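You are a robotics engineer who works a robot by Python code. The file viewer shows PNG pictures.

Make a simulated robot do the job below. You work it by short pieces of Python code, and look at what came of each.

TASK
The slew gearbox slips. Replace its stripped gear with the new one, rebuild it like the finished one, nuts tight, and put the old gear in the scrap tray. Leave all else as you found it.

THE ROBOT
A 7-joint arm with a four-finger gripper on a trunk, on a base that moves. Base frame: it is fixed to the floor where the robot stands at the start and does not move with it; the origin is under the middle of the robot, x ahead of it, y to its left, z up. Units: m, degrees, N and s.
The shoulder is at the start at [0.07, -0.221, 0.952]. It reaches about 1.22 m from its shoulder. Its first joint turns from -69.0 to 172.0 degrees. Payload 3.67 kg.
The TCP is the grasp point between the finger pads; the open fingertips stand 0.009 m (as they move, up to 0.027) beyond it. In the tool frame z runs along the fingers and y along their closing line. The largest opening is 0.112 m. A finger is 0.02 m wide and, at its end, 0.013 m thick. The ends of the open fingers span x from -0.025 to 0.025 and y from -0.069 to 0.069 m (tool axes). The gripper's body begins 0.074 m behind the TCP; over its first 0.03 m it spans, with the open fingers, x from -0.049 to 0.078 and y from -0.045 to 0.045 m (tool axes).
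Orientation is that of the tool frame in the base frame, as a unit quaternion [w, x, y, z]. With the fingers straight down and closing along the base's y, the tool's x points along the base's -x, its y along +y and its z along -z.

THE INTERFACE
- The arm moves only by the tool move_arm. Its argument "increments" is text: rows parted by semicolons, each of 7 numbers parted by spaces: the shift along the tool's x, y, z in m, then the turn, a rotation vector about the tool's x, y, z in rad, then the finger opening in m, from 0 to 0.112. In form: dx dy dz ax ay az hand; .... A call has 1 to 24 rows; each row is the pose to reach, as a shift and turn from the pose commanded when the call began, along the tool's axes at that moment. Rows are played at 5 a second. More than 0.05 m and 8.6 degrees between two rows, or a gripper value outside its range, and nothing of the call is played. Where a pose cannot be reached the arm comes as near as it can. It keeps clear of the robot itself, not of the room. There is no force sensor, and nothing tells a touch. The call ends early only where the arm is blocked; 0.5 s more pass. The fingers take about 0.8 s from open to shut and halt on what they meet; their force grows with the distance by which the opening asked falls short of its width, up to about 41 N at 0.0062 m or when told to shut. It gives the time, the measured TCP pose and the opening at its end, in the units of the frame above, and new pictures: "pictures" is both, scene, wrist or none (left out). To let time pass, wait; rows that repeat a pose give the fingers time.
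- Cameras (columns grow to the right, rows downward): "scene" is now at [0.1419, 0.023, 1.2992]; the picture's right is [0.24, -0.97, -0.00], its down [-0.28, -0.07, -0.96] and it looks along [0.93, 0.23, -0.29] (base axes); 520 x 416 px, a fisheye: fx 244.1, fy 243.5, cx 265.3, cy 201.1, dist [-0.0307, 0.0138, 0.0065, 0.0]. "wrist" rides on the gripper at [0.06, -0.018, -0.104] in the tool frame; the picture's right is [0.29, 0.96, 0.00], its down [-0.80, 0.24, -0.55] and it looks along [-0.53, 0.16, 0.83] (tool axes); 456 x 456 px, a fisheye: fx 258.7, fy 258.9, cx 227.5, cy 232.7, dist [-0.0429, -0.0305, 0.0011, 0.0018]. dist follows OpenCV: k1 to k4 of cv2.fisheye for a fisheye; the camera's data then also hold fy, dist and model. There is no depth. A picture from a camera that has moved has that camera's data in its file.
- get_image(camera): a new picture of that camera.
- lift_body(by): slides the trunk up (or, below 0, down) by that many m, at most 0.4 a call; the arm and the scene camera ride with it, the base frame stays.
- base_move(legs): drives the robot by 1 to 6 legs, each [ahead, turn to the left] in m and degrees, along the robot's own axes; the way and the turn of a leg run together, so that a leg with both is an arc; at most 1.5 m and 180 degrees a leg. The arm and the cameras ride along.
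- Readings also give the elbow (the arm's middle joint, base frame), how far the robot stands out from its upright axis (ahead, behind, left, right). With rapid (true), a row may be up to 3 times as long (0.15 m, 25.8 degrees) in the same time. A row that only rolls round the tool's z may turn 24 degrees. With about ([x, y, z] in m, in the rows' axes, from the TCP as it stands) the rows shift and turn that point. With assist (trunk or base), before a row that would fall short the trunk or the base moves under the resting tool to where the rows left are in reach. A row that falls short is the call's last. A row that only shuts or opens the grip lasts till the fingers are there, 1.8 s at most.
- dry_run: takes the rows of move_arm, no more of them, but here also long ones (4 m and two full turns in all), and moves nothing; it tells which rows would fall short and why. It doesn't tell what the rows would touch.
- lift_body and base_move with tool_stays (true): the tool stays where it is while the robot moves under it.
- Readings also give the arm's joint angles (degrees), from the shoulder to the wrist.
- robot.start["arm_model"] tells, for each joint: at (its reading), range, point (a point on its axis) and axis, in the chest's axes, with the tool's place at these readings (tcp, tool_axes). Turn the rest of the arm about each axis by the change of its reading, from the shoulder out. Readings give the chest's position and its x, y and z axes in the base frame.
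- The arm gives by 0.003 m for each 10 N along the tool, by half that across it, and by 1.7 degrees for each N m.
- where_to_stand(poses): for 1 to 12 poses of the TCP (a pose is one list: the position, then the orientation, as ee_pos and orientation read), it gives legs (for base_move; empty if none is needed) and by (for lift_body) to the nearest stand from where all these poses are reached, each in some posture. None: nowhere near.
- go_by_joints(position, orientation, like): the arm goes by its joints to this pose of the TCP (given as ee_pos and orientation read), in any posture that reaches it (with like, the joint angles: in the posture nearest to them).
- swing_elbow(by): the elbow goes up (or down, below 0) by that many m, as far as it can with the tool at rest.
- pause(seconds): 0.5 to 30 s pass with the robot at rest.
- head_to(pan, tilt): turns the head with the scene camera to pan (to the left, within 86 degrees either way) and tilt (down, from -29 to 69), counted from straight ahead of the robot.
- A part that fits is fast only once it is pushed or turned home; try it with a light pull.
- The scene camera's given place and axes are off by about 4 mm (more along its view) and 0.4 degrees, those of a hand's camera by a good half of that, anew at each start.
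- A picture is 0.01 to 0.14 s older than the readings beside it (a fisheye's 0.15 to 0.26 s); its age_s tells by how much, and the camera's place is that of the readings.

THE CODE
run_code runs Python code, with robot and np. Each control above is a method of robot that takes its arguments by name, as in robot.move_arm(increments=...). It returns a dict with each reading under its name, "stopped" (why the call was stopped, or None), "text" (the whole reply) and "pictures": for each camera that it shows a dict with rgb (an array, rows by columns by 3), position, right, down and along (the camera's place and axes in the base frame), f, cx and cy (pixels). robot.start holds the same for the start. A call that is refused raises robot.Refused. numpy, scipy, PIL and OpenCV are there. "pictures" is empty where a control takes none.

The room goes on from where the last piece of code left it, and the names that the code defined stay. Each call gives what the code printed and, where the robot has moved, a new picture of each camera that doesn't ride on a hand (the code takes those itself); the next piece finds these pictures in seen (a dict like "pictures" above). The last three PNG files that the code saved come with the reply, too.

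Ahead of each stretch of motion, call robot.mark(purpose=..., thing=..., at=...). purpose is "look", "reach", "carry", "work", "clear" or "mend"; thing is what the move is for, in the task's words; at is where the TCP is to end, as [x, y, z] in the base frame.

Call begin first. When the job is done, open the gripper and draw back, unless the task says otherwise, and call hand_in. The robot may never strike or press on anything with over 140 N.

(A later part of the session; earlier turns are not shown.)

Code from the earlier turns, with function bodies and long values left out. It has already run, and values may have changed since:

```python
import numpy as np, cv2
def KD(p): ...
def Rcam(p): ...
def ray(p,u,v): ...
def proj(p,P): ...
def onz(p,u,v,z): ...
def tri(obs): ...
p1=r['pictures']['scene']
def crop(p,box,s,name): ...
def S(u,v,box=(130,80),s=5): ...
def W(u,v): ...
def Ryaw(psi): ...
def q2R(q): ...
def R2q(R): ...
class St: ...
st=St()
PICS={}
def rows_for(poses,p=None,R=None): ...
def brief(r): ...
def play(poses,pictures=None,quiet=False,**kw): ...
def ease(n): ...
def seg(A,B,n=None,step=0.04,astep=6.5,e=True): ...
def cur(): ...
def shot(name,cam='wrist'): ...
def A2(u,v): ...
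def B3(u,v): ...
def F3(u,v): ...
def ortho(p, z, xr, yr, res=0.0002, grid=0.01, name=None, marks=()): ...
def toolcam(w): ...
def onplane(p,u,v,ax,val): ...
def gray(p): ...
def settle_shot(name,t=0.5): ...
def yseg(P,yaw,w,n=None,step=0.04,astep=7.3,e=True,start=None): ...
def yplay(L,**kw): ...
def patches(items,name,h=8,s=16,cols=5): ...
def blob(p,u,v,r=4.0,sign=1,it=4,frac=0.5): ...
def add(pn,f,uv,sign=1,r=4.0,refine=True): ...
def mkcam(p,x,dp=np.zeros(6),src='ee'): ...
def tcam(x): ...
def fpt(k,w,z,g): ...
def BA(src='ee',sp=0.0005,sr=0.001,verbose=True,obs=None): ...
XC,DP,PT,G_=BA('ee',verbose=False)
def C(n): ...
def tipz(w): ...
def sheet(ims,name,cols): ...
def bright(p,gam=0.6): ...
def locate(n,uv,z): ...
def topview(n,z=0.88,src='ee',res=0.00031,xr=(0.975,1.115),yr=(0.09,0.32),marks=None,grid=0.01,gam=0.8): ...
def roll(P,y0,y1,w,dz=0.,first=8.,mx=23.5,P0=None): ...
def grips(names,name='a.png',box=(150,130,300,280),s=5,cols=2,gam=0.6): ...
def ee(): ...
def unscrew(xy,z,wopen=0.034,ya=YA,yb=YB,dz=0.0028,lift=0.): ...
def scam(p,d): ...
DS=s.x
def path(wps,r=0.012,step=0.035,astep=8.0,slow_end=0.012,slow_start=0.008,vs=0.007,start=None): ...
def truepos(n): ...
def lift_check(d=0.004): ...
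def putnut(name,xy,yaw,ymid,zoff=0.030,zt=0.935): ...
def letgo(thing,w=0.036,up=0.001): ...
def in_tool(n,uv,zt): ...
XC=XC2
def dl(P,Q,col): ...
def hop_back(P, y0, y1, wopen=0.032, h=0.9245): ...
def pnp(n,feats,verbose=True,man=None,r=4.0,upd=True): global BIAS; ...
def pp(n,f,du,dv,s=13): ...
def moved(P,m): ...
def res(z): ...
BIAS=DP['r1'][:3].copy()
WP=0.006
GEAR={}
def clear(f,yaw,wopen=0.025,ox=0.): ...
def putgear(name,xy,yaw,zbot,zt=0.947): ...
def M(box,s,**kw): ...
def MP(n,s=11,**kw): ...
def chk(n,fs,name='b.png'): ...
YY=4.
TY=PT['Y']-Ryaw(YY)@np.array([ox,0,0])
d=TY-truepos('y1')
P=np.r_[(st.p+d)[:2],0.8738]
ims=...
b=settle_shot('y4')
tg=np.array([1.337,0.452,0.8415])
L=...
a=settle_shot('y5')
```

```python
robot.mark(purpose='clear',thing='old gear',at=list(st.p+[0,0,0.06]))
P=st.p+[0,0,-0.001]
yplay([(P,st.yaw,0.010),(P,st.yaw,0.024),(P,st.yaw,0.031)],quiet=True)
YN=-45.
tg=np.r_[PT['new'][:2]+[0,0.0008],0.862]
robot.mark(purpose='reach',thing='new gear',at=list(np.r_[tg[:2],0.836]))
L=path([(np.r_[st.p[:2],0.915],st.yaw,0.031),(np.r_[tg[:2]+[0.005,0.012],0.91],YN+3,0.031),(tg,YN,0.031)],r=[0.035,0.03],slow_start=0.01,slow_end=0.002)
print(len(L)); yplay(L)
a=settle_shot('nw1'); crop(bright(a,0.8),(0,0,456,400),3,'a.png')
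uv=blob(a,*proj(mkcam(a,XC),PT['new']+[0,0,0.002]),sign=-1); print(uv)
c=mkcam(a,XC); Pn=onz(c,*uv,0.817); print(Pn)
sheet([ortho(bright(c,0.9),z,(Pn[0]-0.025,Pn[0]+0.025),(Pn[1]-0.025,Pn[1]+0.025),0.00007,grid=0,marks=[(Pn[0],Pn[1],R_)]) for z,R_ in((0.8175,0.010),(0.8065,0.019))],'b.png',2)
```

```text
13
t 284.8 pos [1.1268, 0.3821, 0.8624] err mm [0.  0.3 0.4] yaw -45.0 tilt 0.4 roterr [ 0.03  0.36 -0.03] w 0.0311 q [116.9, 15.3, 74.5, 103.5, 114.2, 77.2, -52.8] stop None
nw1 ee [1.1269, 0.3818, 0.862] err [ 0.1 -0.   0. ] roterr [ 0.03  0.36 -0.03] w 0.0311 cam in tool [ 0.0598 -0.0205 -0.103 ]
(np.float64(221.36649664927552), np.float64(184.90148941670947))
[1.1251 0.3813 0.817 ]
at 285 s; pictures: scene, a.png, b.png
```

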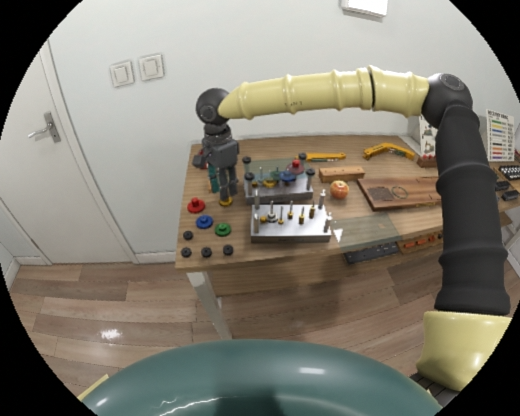

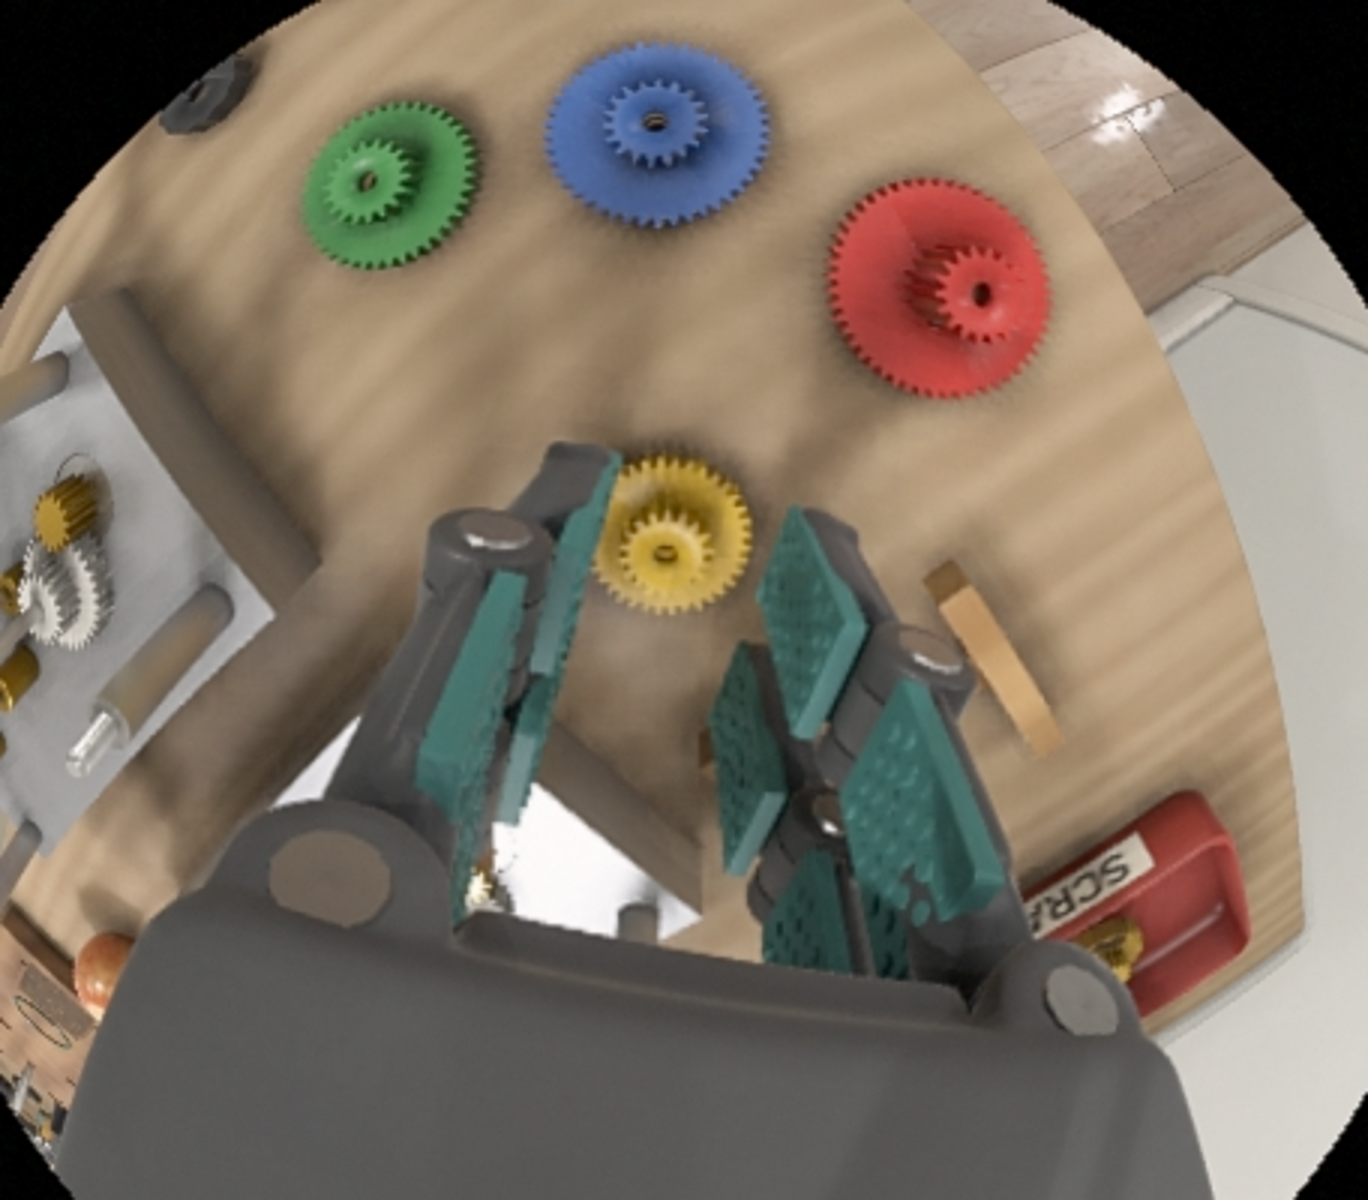

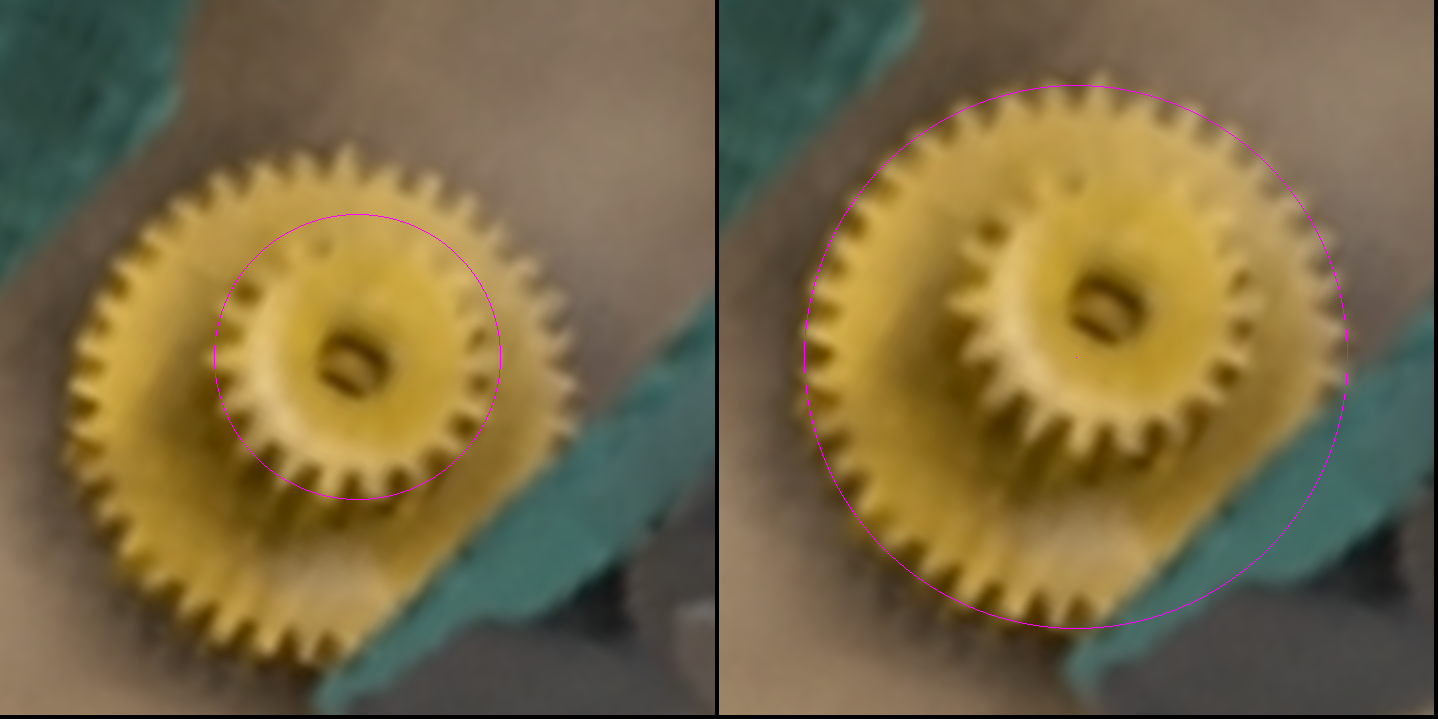

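```python
def ring(c,cx,cy,z,R,th,rs=(-0.0003,0.0,0.0003,0.0006),ch=None):
    img=gray(c) if ch is None else ch
    out=0
    for dr in rs:
        uv=proj(c,np.stack([cx+(R+dr)*np.cos(th),cy+(R+dr)*np.sin(th),np.full_like(th,z)],1)).astype(np.float32)
        out=out+cv2.remap(img,uv[None,:,0],uv[None,:,1],cv2.INTER_CUBIC)[0]
    return out/len(rs)
from scipy.ndimage import uniform_filter1d
def phase(c,P,z,N,arc=(0,360),fit=True,R=None,ch=None):
    R=N/2*0.001 if R is None else R
    th=np.radians(np.arange(arc[0],arc[1],0.5)); k=int(round(360/N/0.5))
    def F(dx,dy):
        s=ring(c,P[0]+dx,P[1]+dy,z,R,th,ch=ch); s=s-uniform_filter1d(s,k,mode='nearest')
        s=s/np.sqrt(uniform_filter1d(s*s,2*k,mode='nearest')+9)
        return (s*np.exp(1j*N*th)).mean()
    best=(0,0)
    if fit:
        g=np.arange(-0.0012,0.00121,0.0002); best=max(((a,b) for a in g for b in g),key=lambda t:abs(F(*t)))
    f=F(*best); return np.degrees(np.angle(f))/N%(360/N),abs(f),np.round(np.array(best)*1000,1)
def chan(p,wv): return (p['rgb'].astype(np.float32)@np.array(wv,np.float32))
c=mkcam(PICS['nw1'],XC)
Pn=np.array([1.1249,0.3815])
for N in(35,36,37,38): print('new wheel',N,phase(c,Pn,0.8065,N,(-90,190),R=0.018))
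for N in(17,18,19): print('new pinion',N,phase(c,Pn,0.8175,N,(70,290),R=0.009))
for n in('g1','r1','g2'):
    c=C(n)
    for N in(17,18,19): print(n,'white pinion',N,phase(c,PT['W'],0.8455,N,(120,300),R=0.009))
c=C('r1')
for f,z,Ns,R,arc in(('G',0.854,(38,39,40,41,42),0.0195,(-40,200)),('G',0.865,(16,17,18),0.009,(60,300)),('B',0.864,(43,44,45,46),0.022,(20,250)),('B',0.875,(16,17,18),0.009,(60,290)),('R',0.874,(47,48,49,50),0.0243,(-40,170)),('Y',0.855,(17,18,19),0.009,(100,330)),('Y',0.844,(36,),0.018,(0,120))):
    print(f,z,[(N,)+tuple(np.round(phase(c,PT[f],z,N,arc,R=R)[:2],2)) for N in Ns])
```

```text
new wheel 35 (np.float64(4.026050336295257), np.float64(0.6120849200201075), array([1. , 0.4]))
new wheel 36 (np.float64(5.214925087866416), np.float64(0.6787707549718468), array([ 0.4, -0.2]))
new wheel 37 (np.float64(6.292528432552934), np.float64(0.6130031745054785), array([-0.2, -0.8]))
new wheel 38 (np.float64(7.089489625985178), np.float64(0.4613725065286426), array([-0.8, -1.2]))
new pinion 17 (np.float64(20.358811478246654), np.float64(0.6701846443222816), array([-0.8,  0.2]))
new pinion 18 (np.float64(9.375361124948068), np.float64(0.6835306631839425), array([0. , 0.2]))
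new pinion 19 (np.float64(17.72857934387103), np.float64(0.661832160232723), array([0.8, 0. ]))
g1 white pinion 17 (np.float64(8.75674222959095), np.float64(0.6876701142579926), array([-0.8, -0.6]))
g1 white pinion 18 (np.float64(19.91385470282472), np.float64(0.6879618503756245), array([-0.2, -0.2]))
g1 white pinion 19 (np.float64(11.395939471326596), np.float64(0.6968666723873136), array([0.2, 0.2]))
r1 white pinion 17 (np.float64(7.8585517140694625), np.float64(0.6801009709823344), array([-0.6, -0.8]))
r1 white pinion 18 (np.float64(19.95212205466728), np.float64(0.6874608570967027), array([ 0. , -0.2]))
r1 white pinion 19 (np.float64(11.58592221462166), np.float64(0.6994760855829575), array([0.4, 0.2]))
g2 white pinion 17 (np.float64(9.703230774627961), np.float64(0.685381760402636), array([-0.8, -0.4]))
g2 white pinion 18 (np.float64(19.772360280422493), np.float64(0.6822405597032608), array([ 0. , -0.2]))
g2 white pinion 19 (np.float64(11.425286445921483), np.float64(0.7030697229547467), array([0.4, 0.2]))
G 0.854 [(38, np.float64(0.62), np.float64(0.49)), (39, np.float64(1.78), np.float64(0.55)), (40, np.float64(3.63), np.float64(0.56)), (41, np.float64(5.14), np.float64(0.5)), (42, np.float64(2.87), np.float64(0.32))]
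G 0.865 [(16, np.float64(5.68), np.float64(0.39)), (17, np.float64(11.15), np.float64(0.63)), (18, np.float64(0.39), np.float64(0.66))]
B 0.864 [(43, np.float64(3.91), np.float64(0.28)), (44, np.float64(2.76), np.float64(0.47)), (45, np.float64(5.7), np.float64(0.51)), (46, np.float64(1.37), np.float64(0.47))]
B 0.875 [(16, np.float64(3.88), np.float64(0.4)), (17, np.float64(10.61), np.float64(0.64)), (18, np.float64(19.8), np.float64(0.67))]
R 0.874 [(47, np.float64(3.31), np.float64(0.43)), (48, np.float64(4.46), np.float64(0.53)), (49, np.float64(6.03), np.float64(0.51)), (50, np.float64(0.44), np.float64(0.44))]
Y 0.855 [(17, np.float64(8.19), np.float64(0.67)), (18, np.float64(19.33), np.float64(0.68)), (19, np.float64(10.61), np.float64(0.67))]
Y 0.844 [(36, np.float64(3.11), np.float64(0.45))]
at 285 s; pictures: none, as the robot has not moved
```

```python
P=np.r_[st.p[:2]+[-0.0024,-0.0002],0.8358]
yplay([(P+[0,0,0.019],YN,0.029),(P+[0,0,0.008],YN,0.027),(P,YN,0.026),(P,YN,0.021),(P,YN,WP)])
a=settle_shot('nw2'); GEAR['N']=dict(pick=P.copy(),pick_ee=ee())
grips(['nw2','g3','b3'],box=(185,140,265,240),s=6,cols=3,gam=0.6)
def toolview(n,zt,R_,half=0.022,res=0.00008,cx=-0.001,cy=0.00035,gam=0.6):
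    c=tcam(XC); c['rgb']=PICS[n]['rgb']
    return ortho(bright(c,gam),zt,(-half,half),(-half,half),res,grid=0.005,marks=[(cx,cy,R_),(cx,cy,0.0025)])
sheet([toolview('nw2',0.0182,0.010),toolview('g3',0.0179,0.010),toolview('b3',0.0175,0.010),toolview('nw2',0.0292,0.019),toolview('g3',0.0289,0.021),toolview('b3',0.0285,0.0235)],'b.png',3)
```

```text
t 287.0 pos [1.1235, 0.3824, 0.8358] err mm [-0.9  0.8  0. ] yaw -45.0 tilt 0.0 roterr [ 0.    0.   -0.03] w 0.0119 q [115.7, 15.2, 73.3, 104.8, 112.4, 75.3, -51.6] stop None
nw2 ee [1.1236, 0.3824, 0.8358] err [-0.8  0.8  0. ] roterr [ 0.15  0.06 -0.03] w 0.0119 cam in tool [ 0.0582 -0.0208 -0.1046]
at 288 s; pictures: scene, a.png, b.png
```

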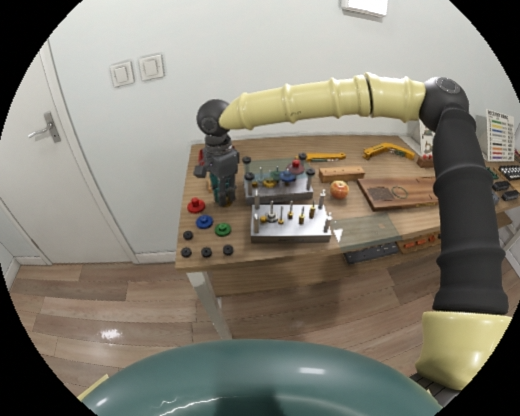

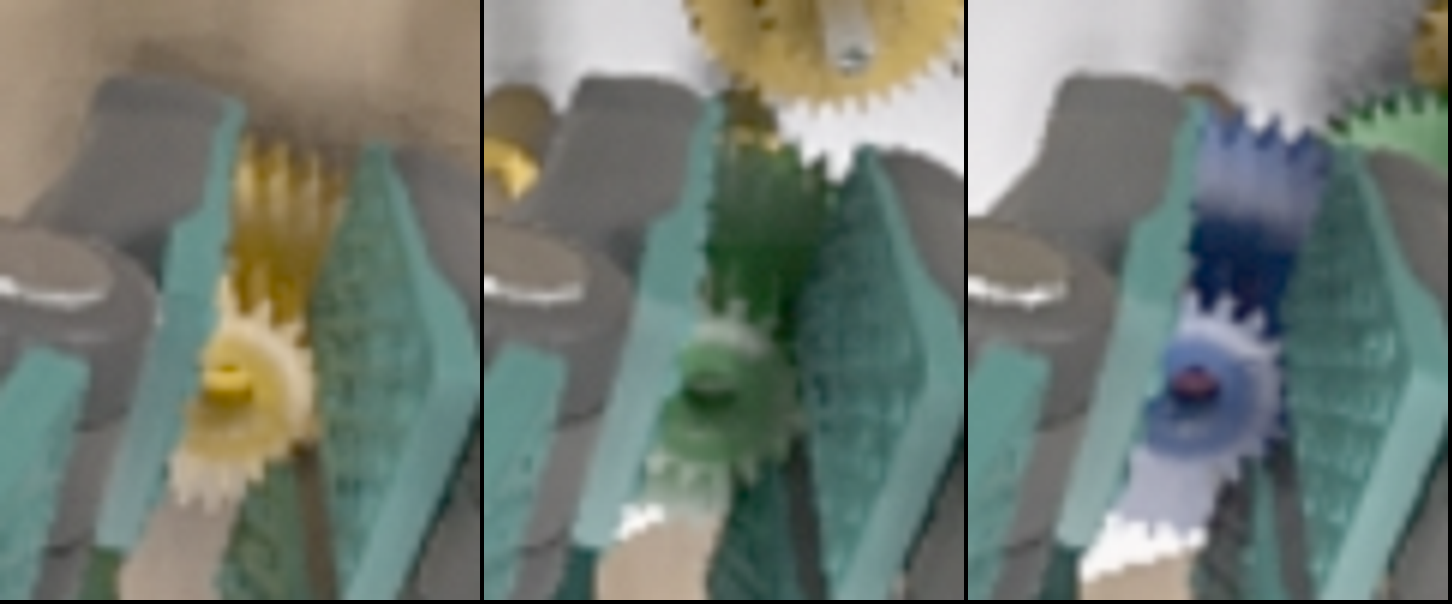

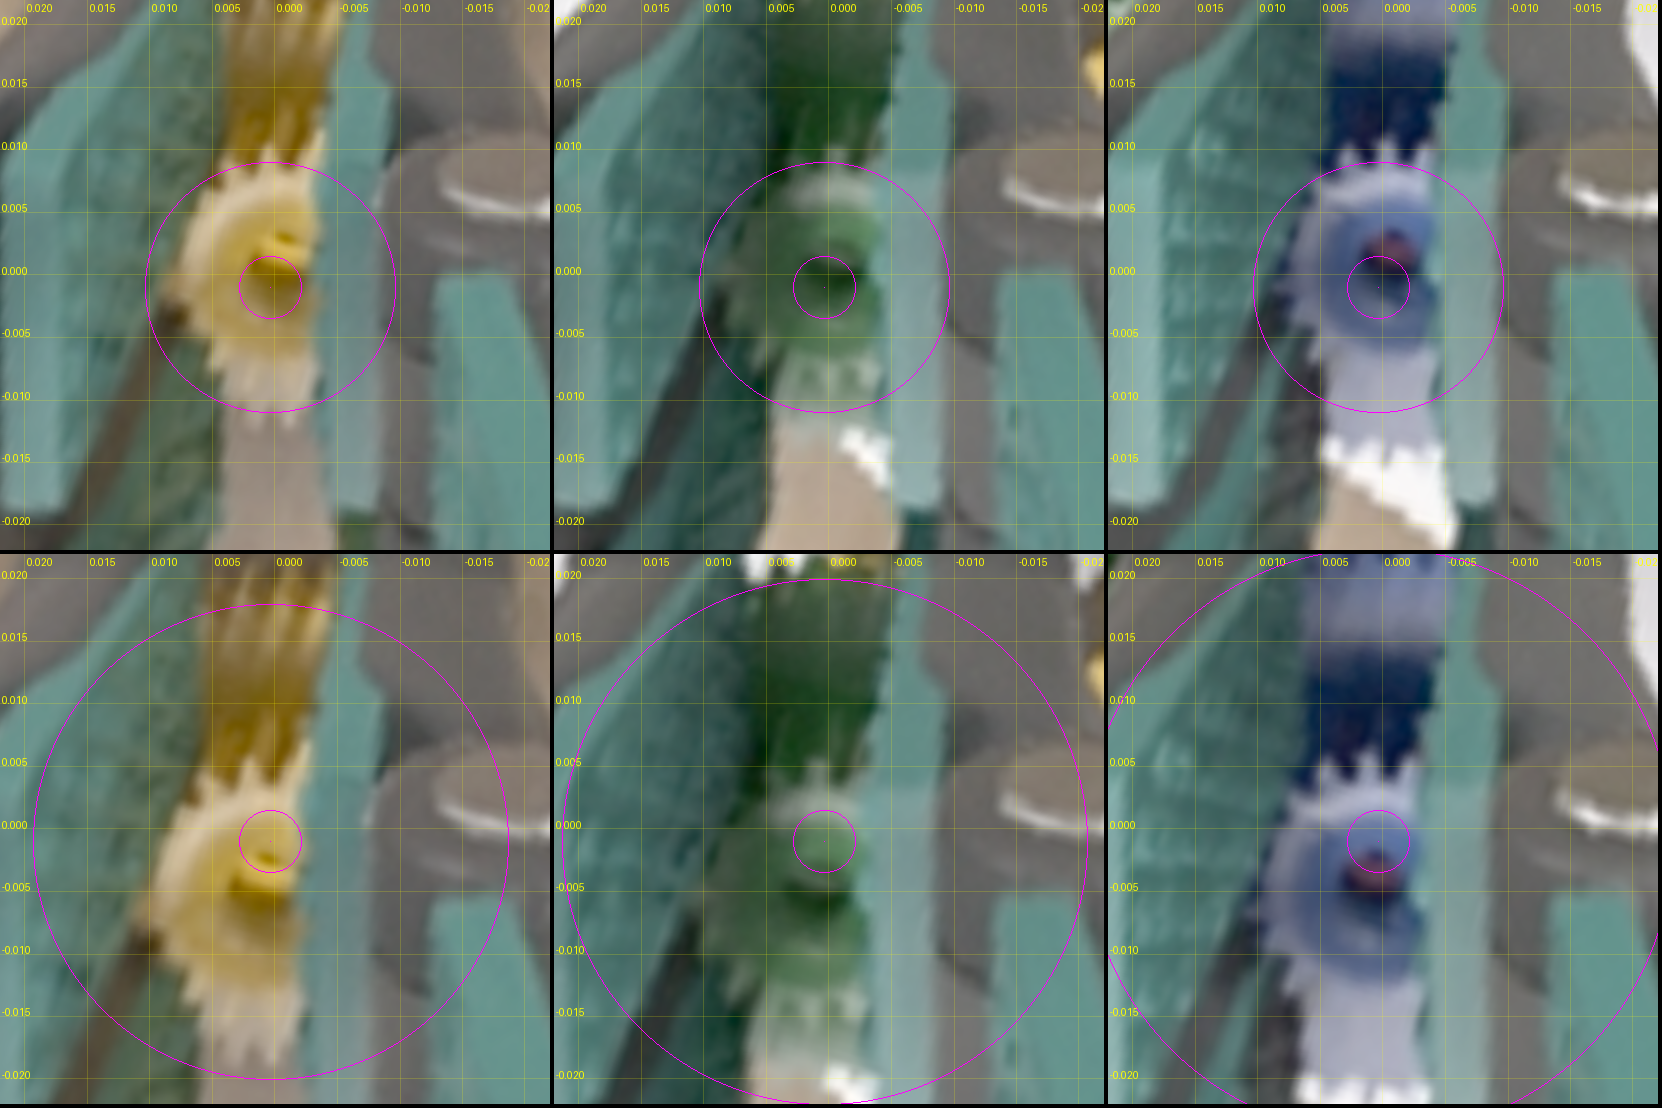

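```python
OFF=np.array([0.001,-0.00035,0])
def aimfor(f,yaw): return PT[f]+Ryaw(yaw)@OFF
YI=-48.
tg=np.r_[aimfor('Y',YI)[:2]+[0.0003,0.0015],0.926]
robot.mark(purpose='carry',thing='new gear',at=list(np.r_[tg[:2],0.874]))
L=path([(np.r_[st.p[:2],0.95],st.yaw,WP),(tg+[0,0,0.02],YI,WP),(tg,YI,WP)],r=[0.02,0.012],slow_start=0.005,slow_end=0.002,vs=0.008)
print(len(L)); yplay(L)
a=settle_shot('nw3'); crop(bright(a,0.8),(100,30,400,280),5,'a.png')
chk('nw3',('W','Y','G','B','NL','FL','NR','FR','Rpin'))
```

```text
12
t 290.3 pos [1.0288, 0.2251, 0.9279] err mm [-0.6 -2.6  1.9] yaw -47.9 tilt 0.2 roterr [0.15 0.06 0.1 ] w 0.0119 q [125.5, 34.7, 76.5, 123.5, 118.6, 80.9, -48.6] stop None
nw3 ee [1.0289, 0.225, 0.9283] err [-0.5 -2.7  2.3] roterr [0.26 0.01 0.1 ] w 0.0119 cam in tool [ 0.0601 -0.0181 -0.1025]
at 291 s; pictures: scene, a.png, b.png
```

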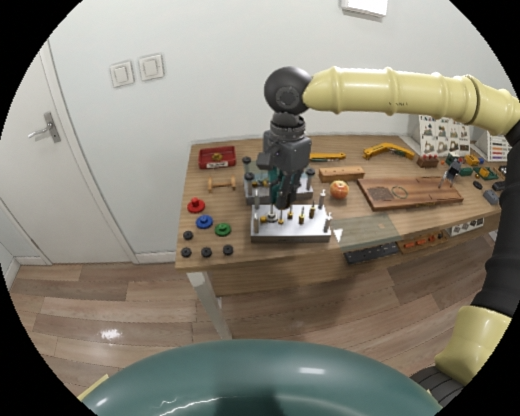

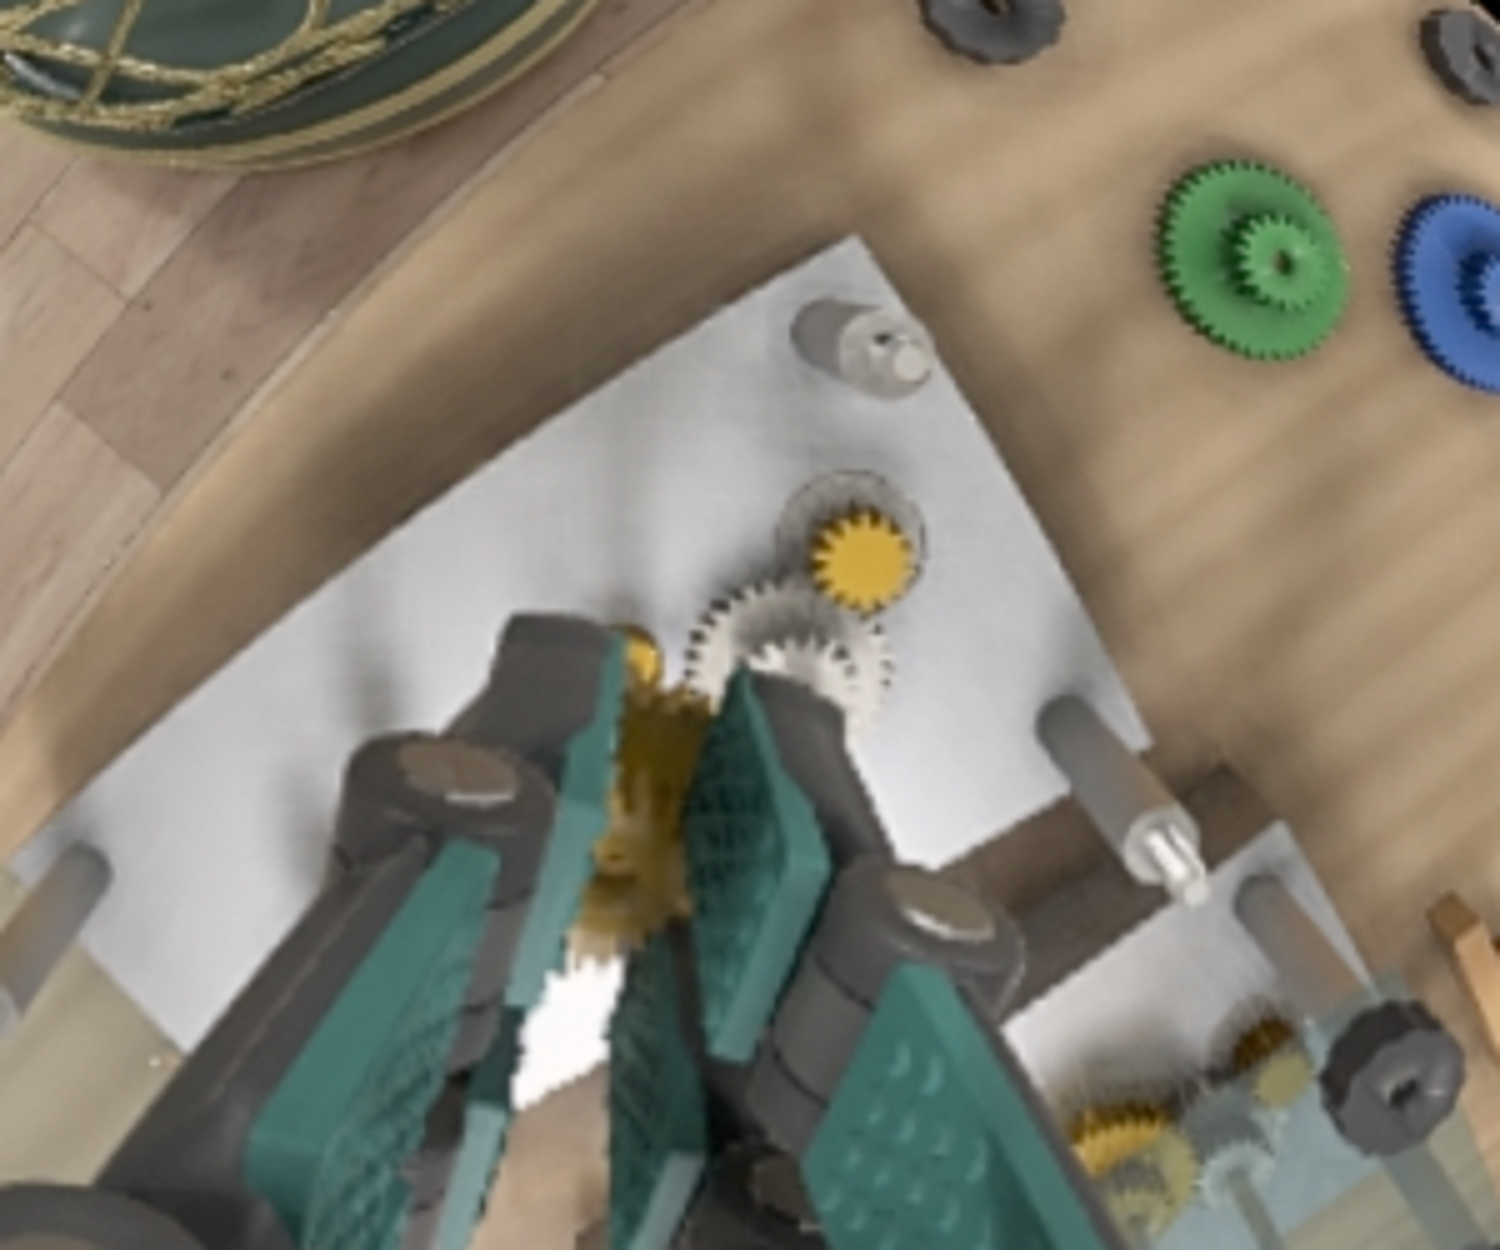

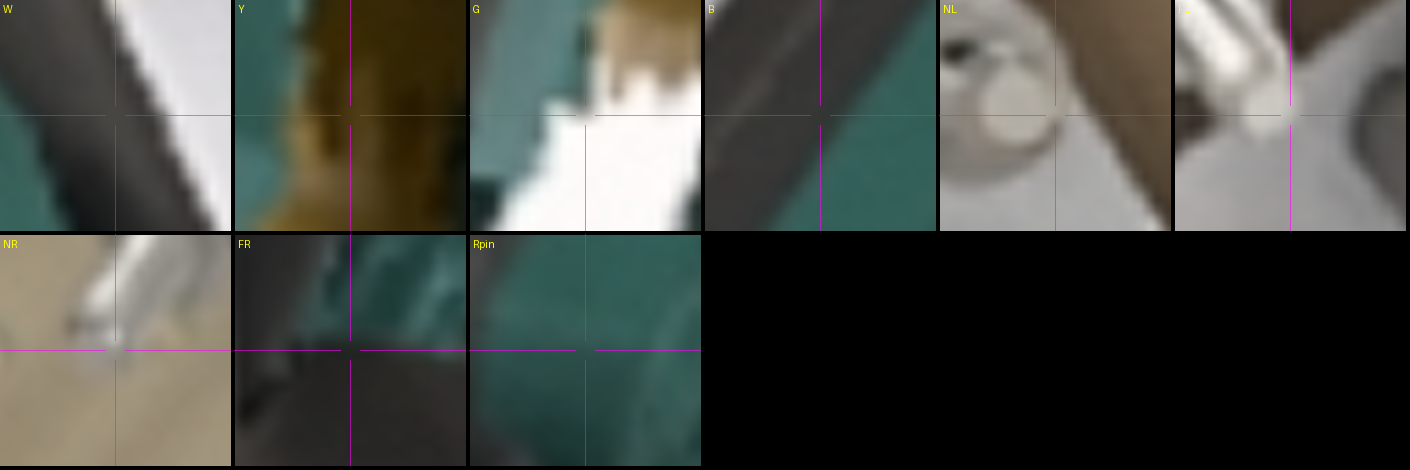

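```python
def yblob(p,u,v,r=13):
    im=p['rgb'].astype(np.float32)
    for _ in range(4):
        gg=np.arange(-r,r+.01,0.25); U,V=np.meshgrid(u+gg,v+gg)
        a=cv2.remap(im,U.astype(np.float32),V.astype(np.float32),cv2.INTER_CUBIC)
        ref=a[len(gg)//2-6:len(gg)//2+7,len(gg)//2-6:len(gg)//2+7].mean((0,1))
        m=(np.linalg.norm(a-ref,axis=2)<0.22*np.linalg.norm(ref)).astype(np.uint8)
        m=cv2.morphologyEx(m,cv2.MORPH_OPEN,cv2.getStructuringElement(cv2.MORPH_ELLIPSE,(25,25)))
        u=(m*U).sum()/m.sum(); v=(m*V).sum()/m.sum()
    return u,v
B5=lambda u,v:S(u,v,(100,30),5)
O3={}
for n,uv in dict(r1=F3(992,221),b1=B5(1195,580),b2=B5(1254,630),g1=B5(967,412),g2=B5(1036,462),nw3=B5(863,563)).items(): O3[(n,'M')]=yblob(PICS[n],*uv)
for n,uv in dict(r1=F3(960,63),b1=B5(1259,283),b2=B5(1326,295),g1=B5(962,85),g2=B5(1032,74),nw3=B5(855,234),y1=S(1021,551,(60,30),4)).items(): O3[(n,'cNL')]=uv
for n,uv in dict(b1=B5(148,621),b2=B5(87,667),y1=S(140,326,(60,30),4)).items(): O3[(n,'cNR')]=uv
O3[('nw3','cFL')]=B5(1151,750)
for f in('M','cNL','cNR'):
    PT[f],rs=tri([(C(k[0]),*v) for k,v in O3.items() if k[1]==f and k[0]!='nw3']); print(f,PT[f],rs)
patches([(k[0]+' '+k[1],PICS[k[0]],v) for k,v in O3.items()],'a.png',h=13,s=9,cols=6)
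```

```text
M [1.0314 0.2679 0.8422] [array([-0.,  0.]), array([ 0. , -0.4]), array([0.1, 0.1]), array([-0.1,  0.2]), array([0.1, 0.1])]
cNL [0.9856 0.2951 0.8265] [array([-0.9, -0.3]), array([0.2, 0.1]), array([-0.2, -0.2]), array([0.5, 0.1]), array([0.2, 0.2]), array([-0. ,  0.3])]
cNR [0.9983 0.1022 0.8229] [array([ 0.4, -0.4]), array([0.1, 0.6]), array([-0.3, -0.3])]
at 291 s; pictures: a.png
```

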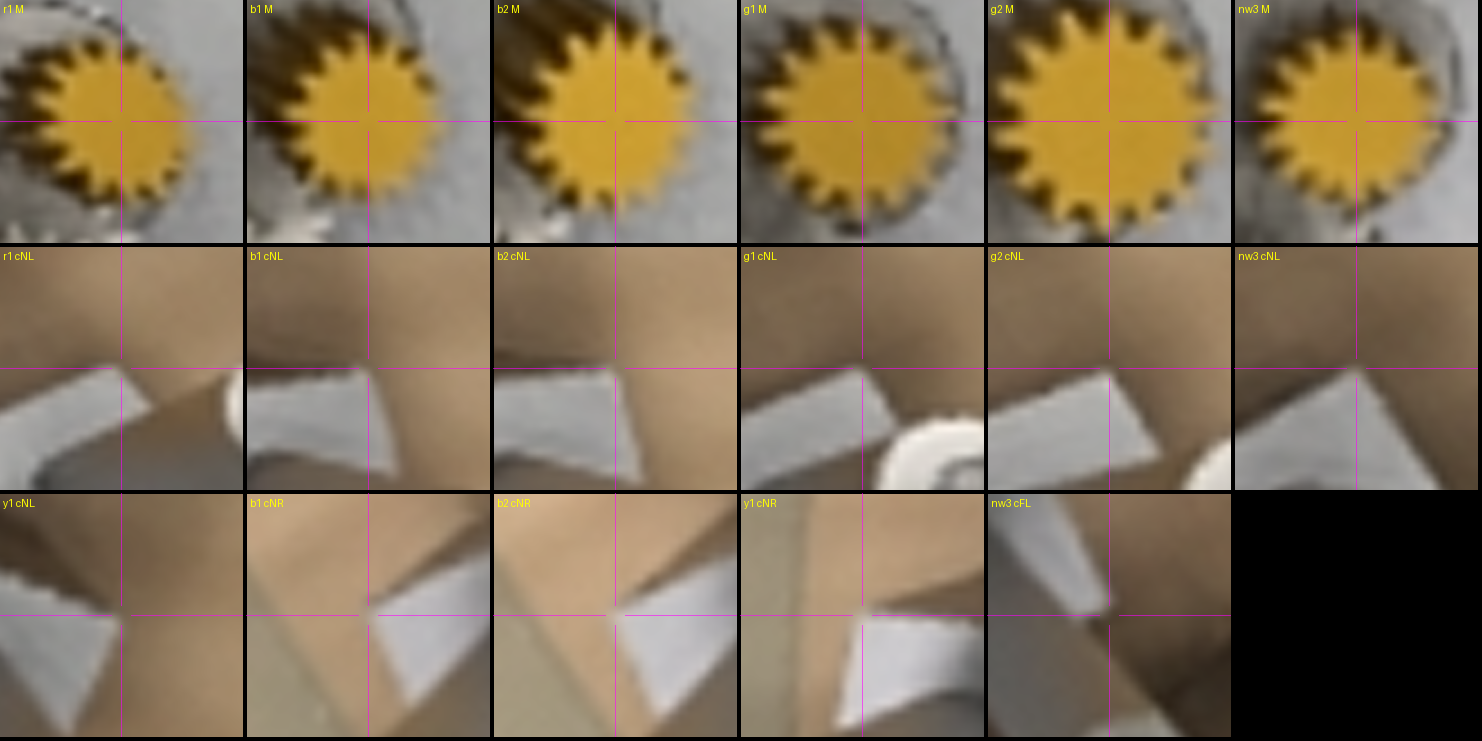

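```python
man=MP('nw3',NL=(-37,-8),FL=(-20,-6),NR=(-9,-3)); man['M']=O3[('nw3','M')]; man['cNL']=O3[('nw3','cNL')]
pnp('nw3',[],man=man)
print('to go',(aimfor('Y',YI)-truepos('nw3'))*1000)
def tcn(n):
    c=tcam(XC); c['rgb']=PICS[n]['rgb']; return c
def arcplot(items,name,res=0.00004):
    ims=[]
    for n,z,R_,x0 in items:
        ims.append(ortho(bright(tcn(n),0.6),z,(x0-0.006,x0+0.006),(-0.008,0.009),res,grid=0.002,marks=[(0,0,R_)]))
    sheet(ims,name,4)
arcplot([('nw2',0.0295,0.019,0.018),('nw2',0.0295,0.019,-0.018),('nw2',0.0182,0.010,0.008),('nw2',0.0182,0.010,-0.008),('nw3',0.0295,0.019,0.018),('nw3',0.0295,0.019,-0.018),('nw3',0.0373,0.019,0.018),('nw3',0.0182,0.010,0.008),
 ('g3',0.029,0.021,0.02),('g3',0.029,0.021,-0.02),('b3',0.0285,0.0235,0.022),('b3',0.0285,0.0235,-0.022)],'a.png')
c=C('nw3'); print('white',phase(c,PT['W'],0.8455,18,(90,190),fit=False), 'white wheel',[ (N,phase(c,PT['W'],0.834,N,(60,240),fit=False,R=N*0.0005)[:2]) for N in (30,31,32,33)])
```

```text
nw3 true [1.0291 0.2251 0.9277] true-cmd [-0.3 -2.6  1.7] bias [ 0.2  0.1 -0.6] [-0.01  0.01 -0.17] res {'NL': [0.2, 0.2], 'FL': [-0.4, -0.3], 'NR': [-0.1, 0.0], 'M': [-0.1, -0.0], 'cNL': [0.5, -0.0]}
to go [  0.0157   1.1287 -44.1363]
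white (np.float64(1.1228927432829372), np.float64(0.6425274209209225), array([0, 0])) white wheel [(30, (np.float64(9.184435590126828), np.float64(0.48321157207398024))), (31, (np.float64(2.198683309240134), np.float64(0.48656779654531673))), (32, (np.float64(8.105560777173064), np.float64(0.03775019022102823))), (33, (np.float64(5.309671837452301), np.float64(0.40975423967460434)))]
at 291 s; pictures: a.png
```

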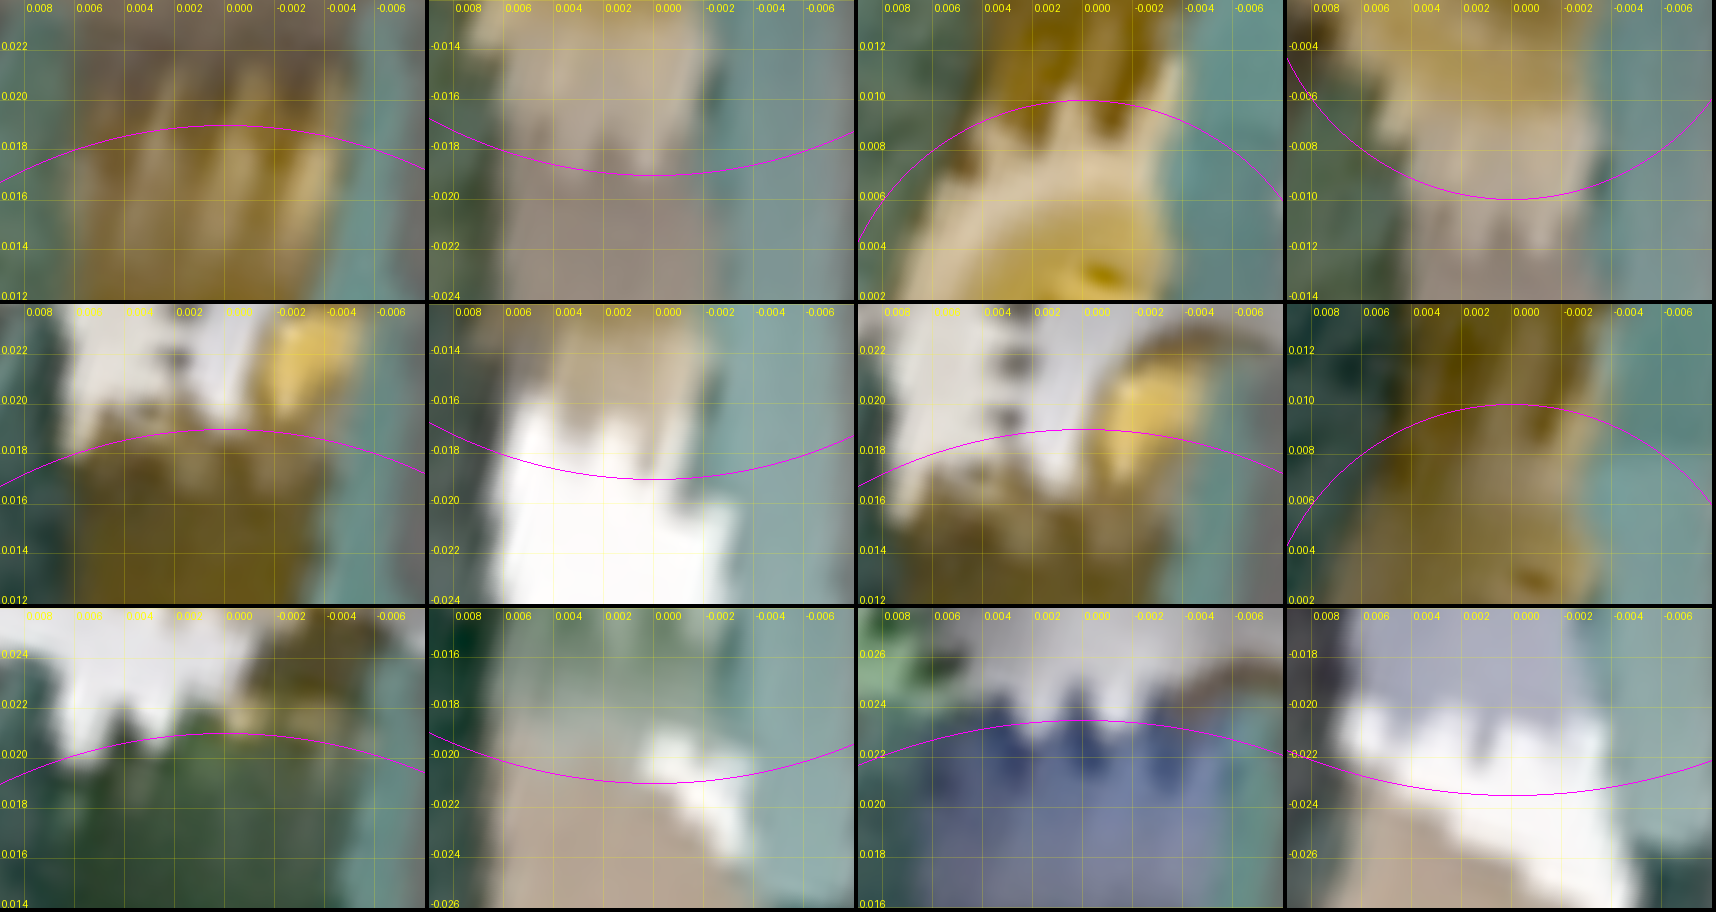

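```python
YI=-48.3
robot.mark(purpose='work',thing='new gear',at=list(np.r_[st.p[:2],0.874]))
P=st.p+[0,0.0011,0]
yplay([(P+[0,0,-0.002],YI,WP),(P+[0,0,-0.005],YI,WP),(P+[0,0,-0.008],YI,WP),(P+[0,0,-0.011],YI,WP)])
a=settle_shot('nw4')
def auto(n,fs=('NL','FL','NR'),corner=True):
    c=mkcam(PICS[n],XC,np.r_[BIAS,0,0,0]); return {'M':yblob(PICS[n],*proj(c,PT['M']))}
def tmpl(n,ref,fs,h=7,srch=6):
    # find the reference picture's landmarks again by warping their patches to this view
    out={}; c1=mkcam(PICS[n],XC,np.r_[BIAS,0,0,0]); c0=C(ref); g0=gray(PICS[ref]); g1=gray(PICS[n]); k=4
    for f in fs:
        X=PT[f]; u1=proj(c1,X); u0=np.array(PICS[ref]['obs'][f]) if f in PICS[ref].get('obs',{}) else proj(c0,X)
        E=np.array([[0.001,0,0],[0,0.001,0]]); J0=(proj(c0,X+E)-proj(c0,X)).T; J1=(proj(c1,X+E)-u1).T; A=J0@np.linalg.inv(J1)
        hh=h+5 if f=='M' else h
        g=np.arange(-hh*k,hh*k+1)/k; U,V=np.meshgrid(g,g)
        T=cv2.remap(g0,(u0[0]+A[0,0]*U+A[0,1]*V).astype(np.float32),(u0[1]+A[1,0]*U+A[1,1]*V).astype(np.float32),cv2.INTER_CUBIC)
        g=np.arange(-(hh+srch)*k,(hh+srch)*k+1)/k; U,V=np.meshgrid(g,g)
        I=cv2.remap(g1,(u1[0]+U).astype(np.float32),(u1[1]+V).astype(np.float32),cv2.INTER_CUBIC)
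        m=cv2.matchTemplate(I,T,cv2.TM_CCOEFF_NORMED); j,i=np.unravel_index(m.argmax(),m.shape)
        if m.max()>0.6: out[f]=(u1[0]+i/k-srch,u1[1]+j/k-srch)
    return out
pnp('nw4',[],man=tmpl('nw4','nw3',('NL','FL','NR','M','cNL')))
print('to go',(aimfor('Y',YI)-truepos('nw4'))*1000)
grips(['nw3','nw4'],box=(170,120,300,250),s=6,gam=0.6)
```

```text
t 291.8 pos [1.029, 0.2275, 0.915] err mm [-0.4 -1.3  0. ] yaw -48.5 tilt 0.3 roterr [ 0.2   0.16 -0.22] w 0.0119 q [124.9, 34.4, 75.7, 123.9, 117.6, 80.0, -47.7] stop None
nw4 ee [1.029, 0.2276, 0.915] err [-0.4 -1.2  0. ] roterr [ 0.05  0.1  -0.22] w 0.0119 cam in tool [ 0.0588 -0.0191 -0.1032]
nw4 true [1.0295 0.2263 0.9152] true-cmd [ 0.1 -2.5  0.2] bias [ 0.5 -1.3  0.2] [ 0.02 -0.   -0.09] res {'NL': [-0.0, 0.1], 'FL': [1.2, 2.6], 'NR': [-0.1, -0.2], 'M': [-0.1, 0.2], 'cNL': [0.5, -0.1]}
to go [ -0.4031  -0.1028 -31.6453]
at 292 s; pictures: scene, a.png
```

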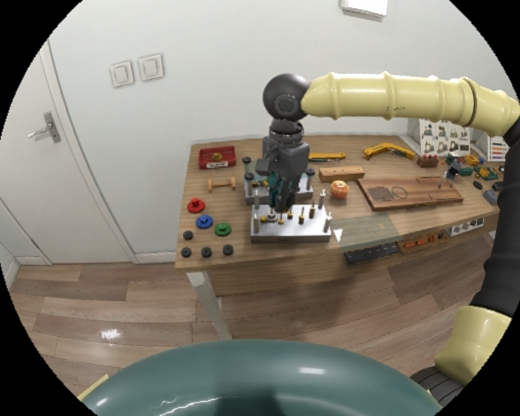

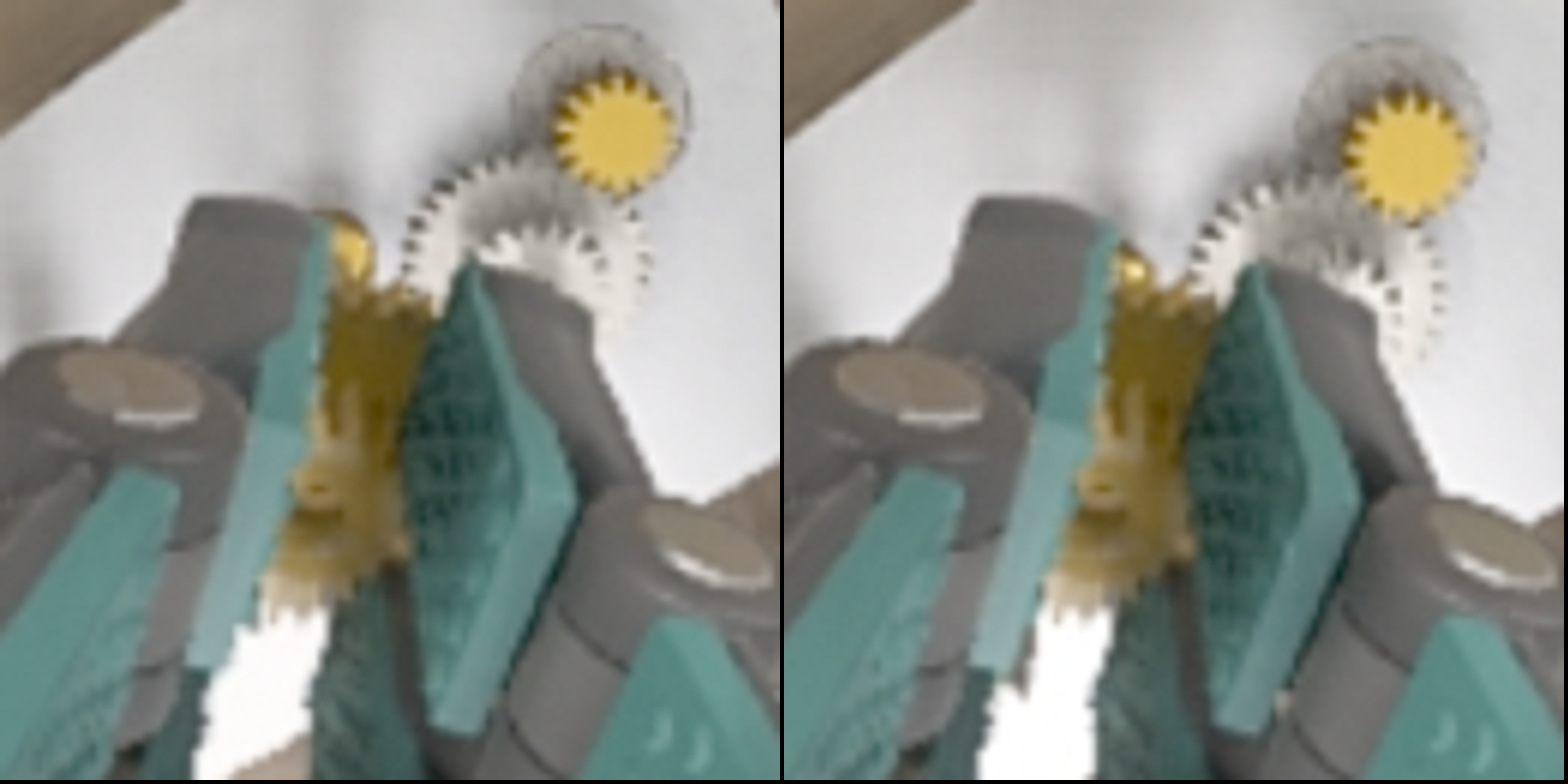

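```python
P=st.p+[-0.0002,0,0]
yplay([(np.r_[P[:2],z],YI,WP) for z in(0.909,0.901,0.893,0.887,0.883,0.8795)])
a=settle_shot('nw5')
pnp('nw5',[],man=tmpl('nw5','nw3',('NL','FL','NR','M','cNL')))
print('to go',(aimfor('Y',YI)-truepos('nw5'))*1000)
grips(['nw4','nw5'],box=(170,120,320,280),s=5,gam=0.6)
```

```text
t 293.9 pos [1.0296, 0.2268, 0.8796] err mm [ 0.4 -2.   0.1] yaw -48.5 tilt 0.0 roterr [ 0.    0.   -0.22] w 0.0119 q [123.2, 34.0, 73.7, 125.5, 114.3, 77.6, -46.2] stop None
nw5 ee [1.0296, 0.2267, 0.8796] err [ 0.4 -2.1  0.1] roterr [ 0.06 -0.15 -0.22] w 0.0119 cam in tool [ 0.0615 -0.0204 -0.1044]
nw5 true [1.0297 0.2264 0.8797] true-cmd [ 0.4 -2.4  0.2] bias [ 0.1 -0.3  0.1] [ 0.    0.02 -0.02] res {'NL': [0.1, 0.1], 'FL': [-1.3, 0.0], 'M': [-0.6, -0.0], 'cNL': [0.0, -0.3]}
to go [-0.5458 -0.202   3.8827]
at 294 s; pictures: scene, a.png
```

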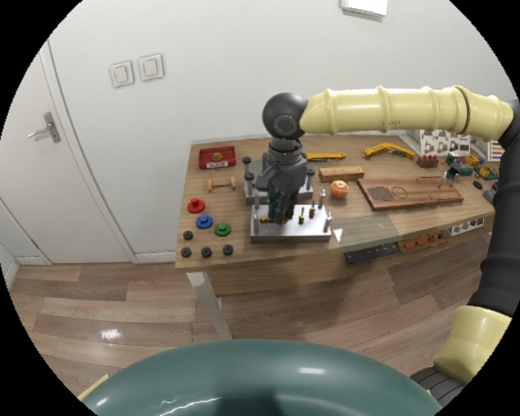

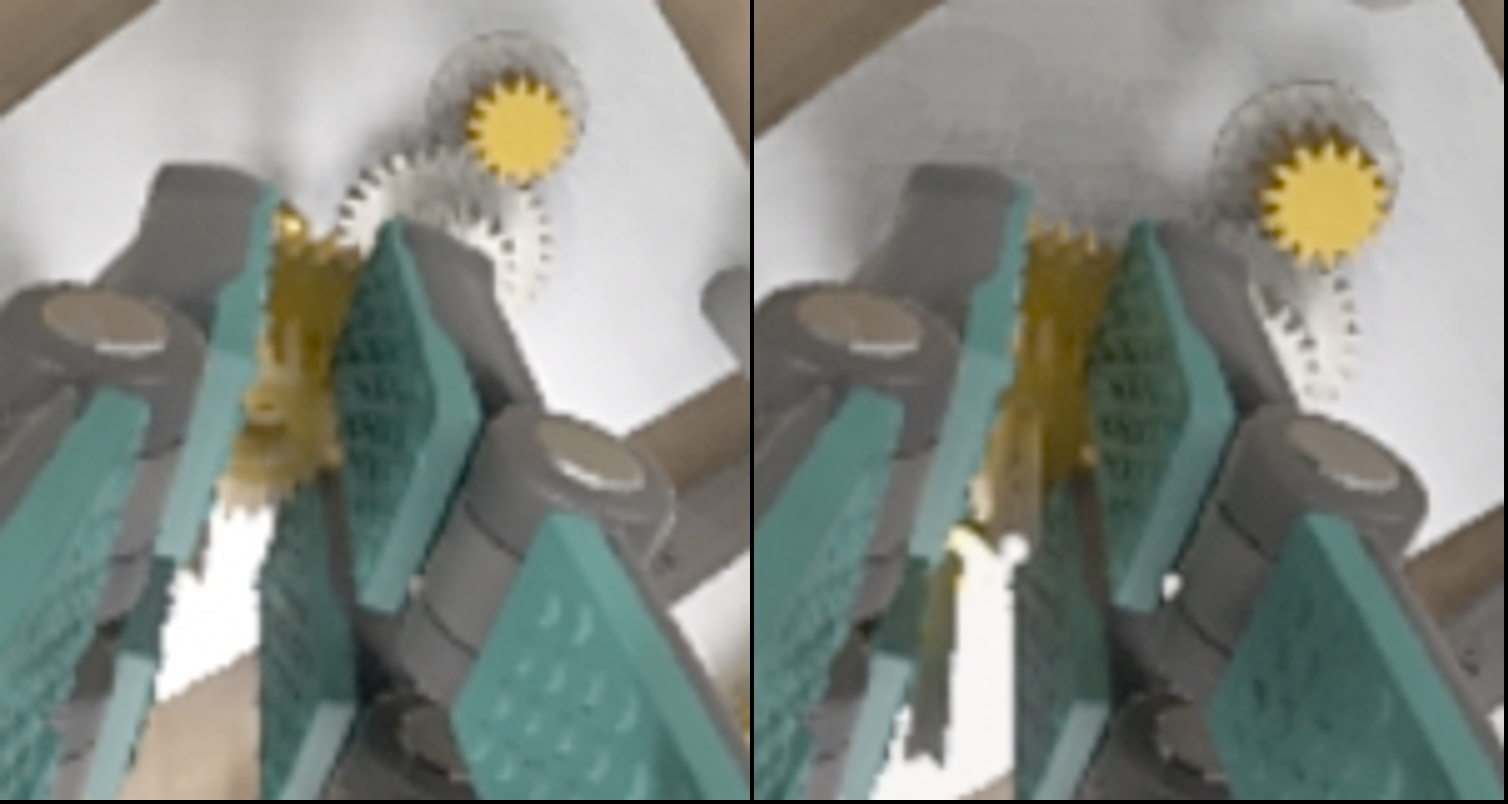

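```python
yplay([(np.r_[P[:2],z],YI,WP) for z in(0.876,0.873,0.8715)])
a=settle_shot('nw6')
pnp('nw6',[],man=tmpl('nw6','nw5',('NL','FL','M','cNL')))
grips(['nw5','nw6'],box=(170,120,320,280),s=5,gam=0.6)
```

```text
t 295.2 pos [1.0294, 0.228, 0.8745] err mm [ 0.2 -0.8  3. ] yaw -48.5 tilt 0.3 roterr [-0.3  -0.12 -0.22] w 0.0119 q [122.9, 33.8, 73.3, 125.6, 113.8, 77.3, -46.1] stop None
nw6 ee [1.0294, 0.2281, 0.8745] err [ 0.2 -0.7  3. ] roterr [-0.3  -0.12 -0.22] w 0.0119 cam in tool [ 0.0588 -0.0216 -0.1047]
nw6 true [1.0297 0.2266 0.8748] true-cmd [ 0.4 -2.2  3.3] bias [ 0.3 -1.5  0.3] [ 0.02  0.01 -0.03] res {'NL': [0.0, 0.0], 'FL': [-1.6, 0.1], 'M': [-0.2, -0.1], 'cNL': [0.4, -0.1]}
at 296 s; pictures: scene, a.png
```

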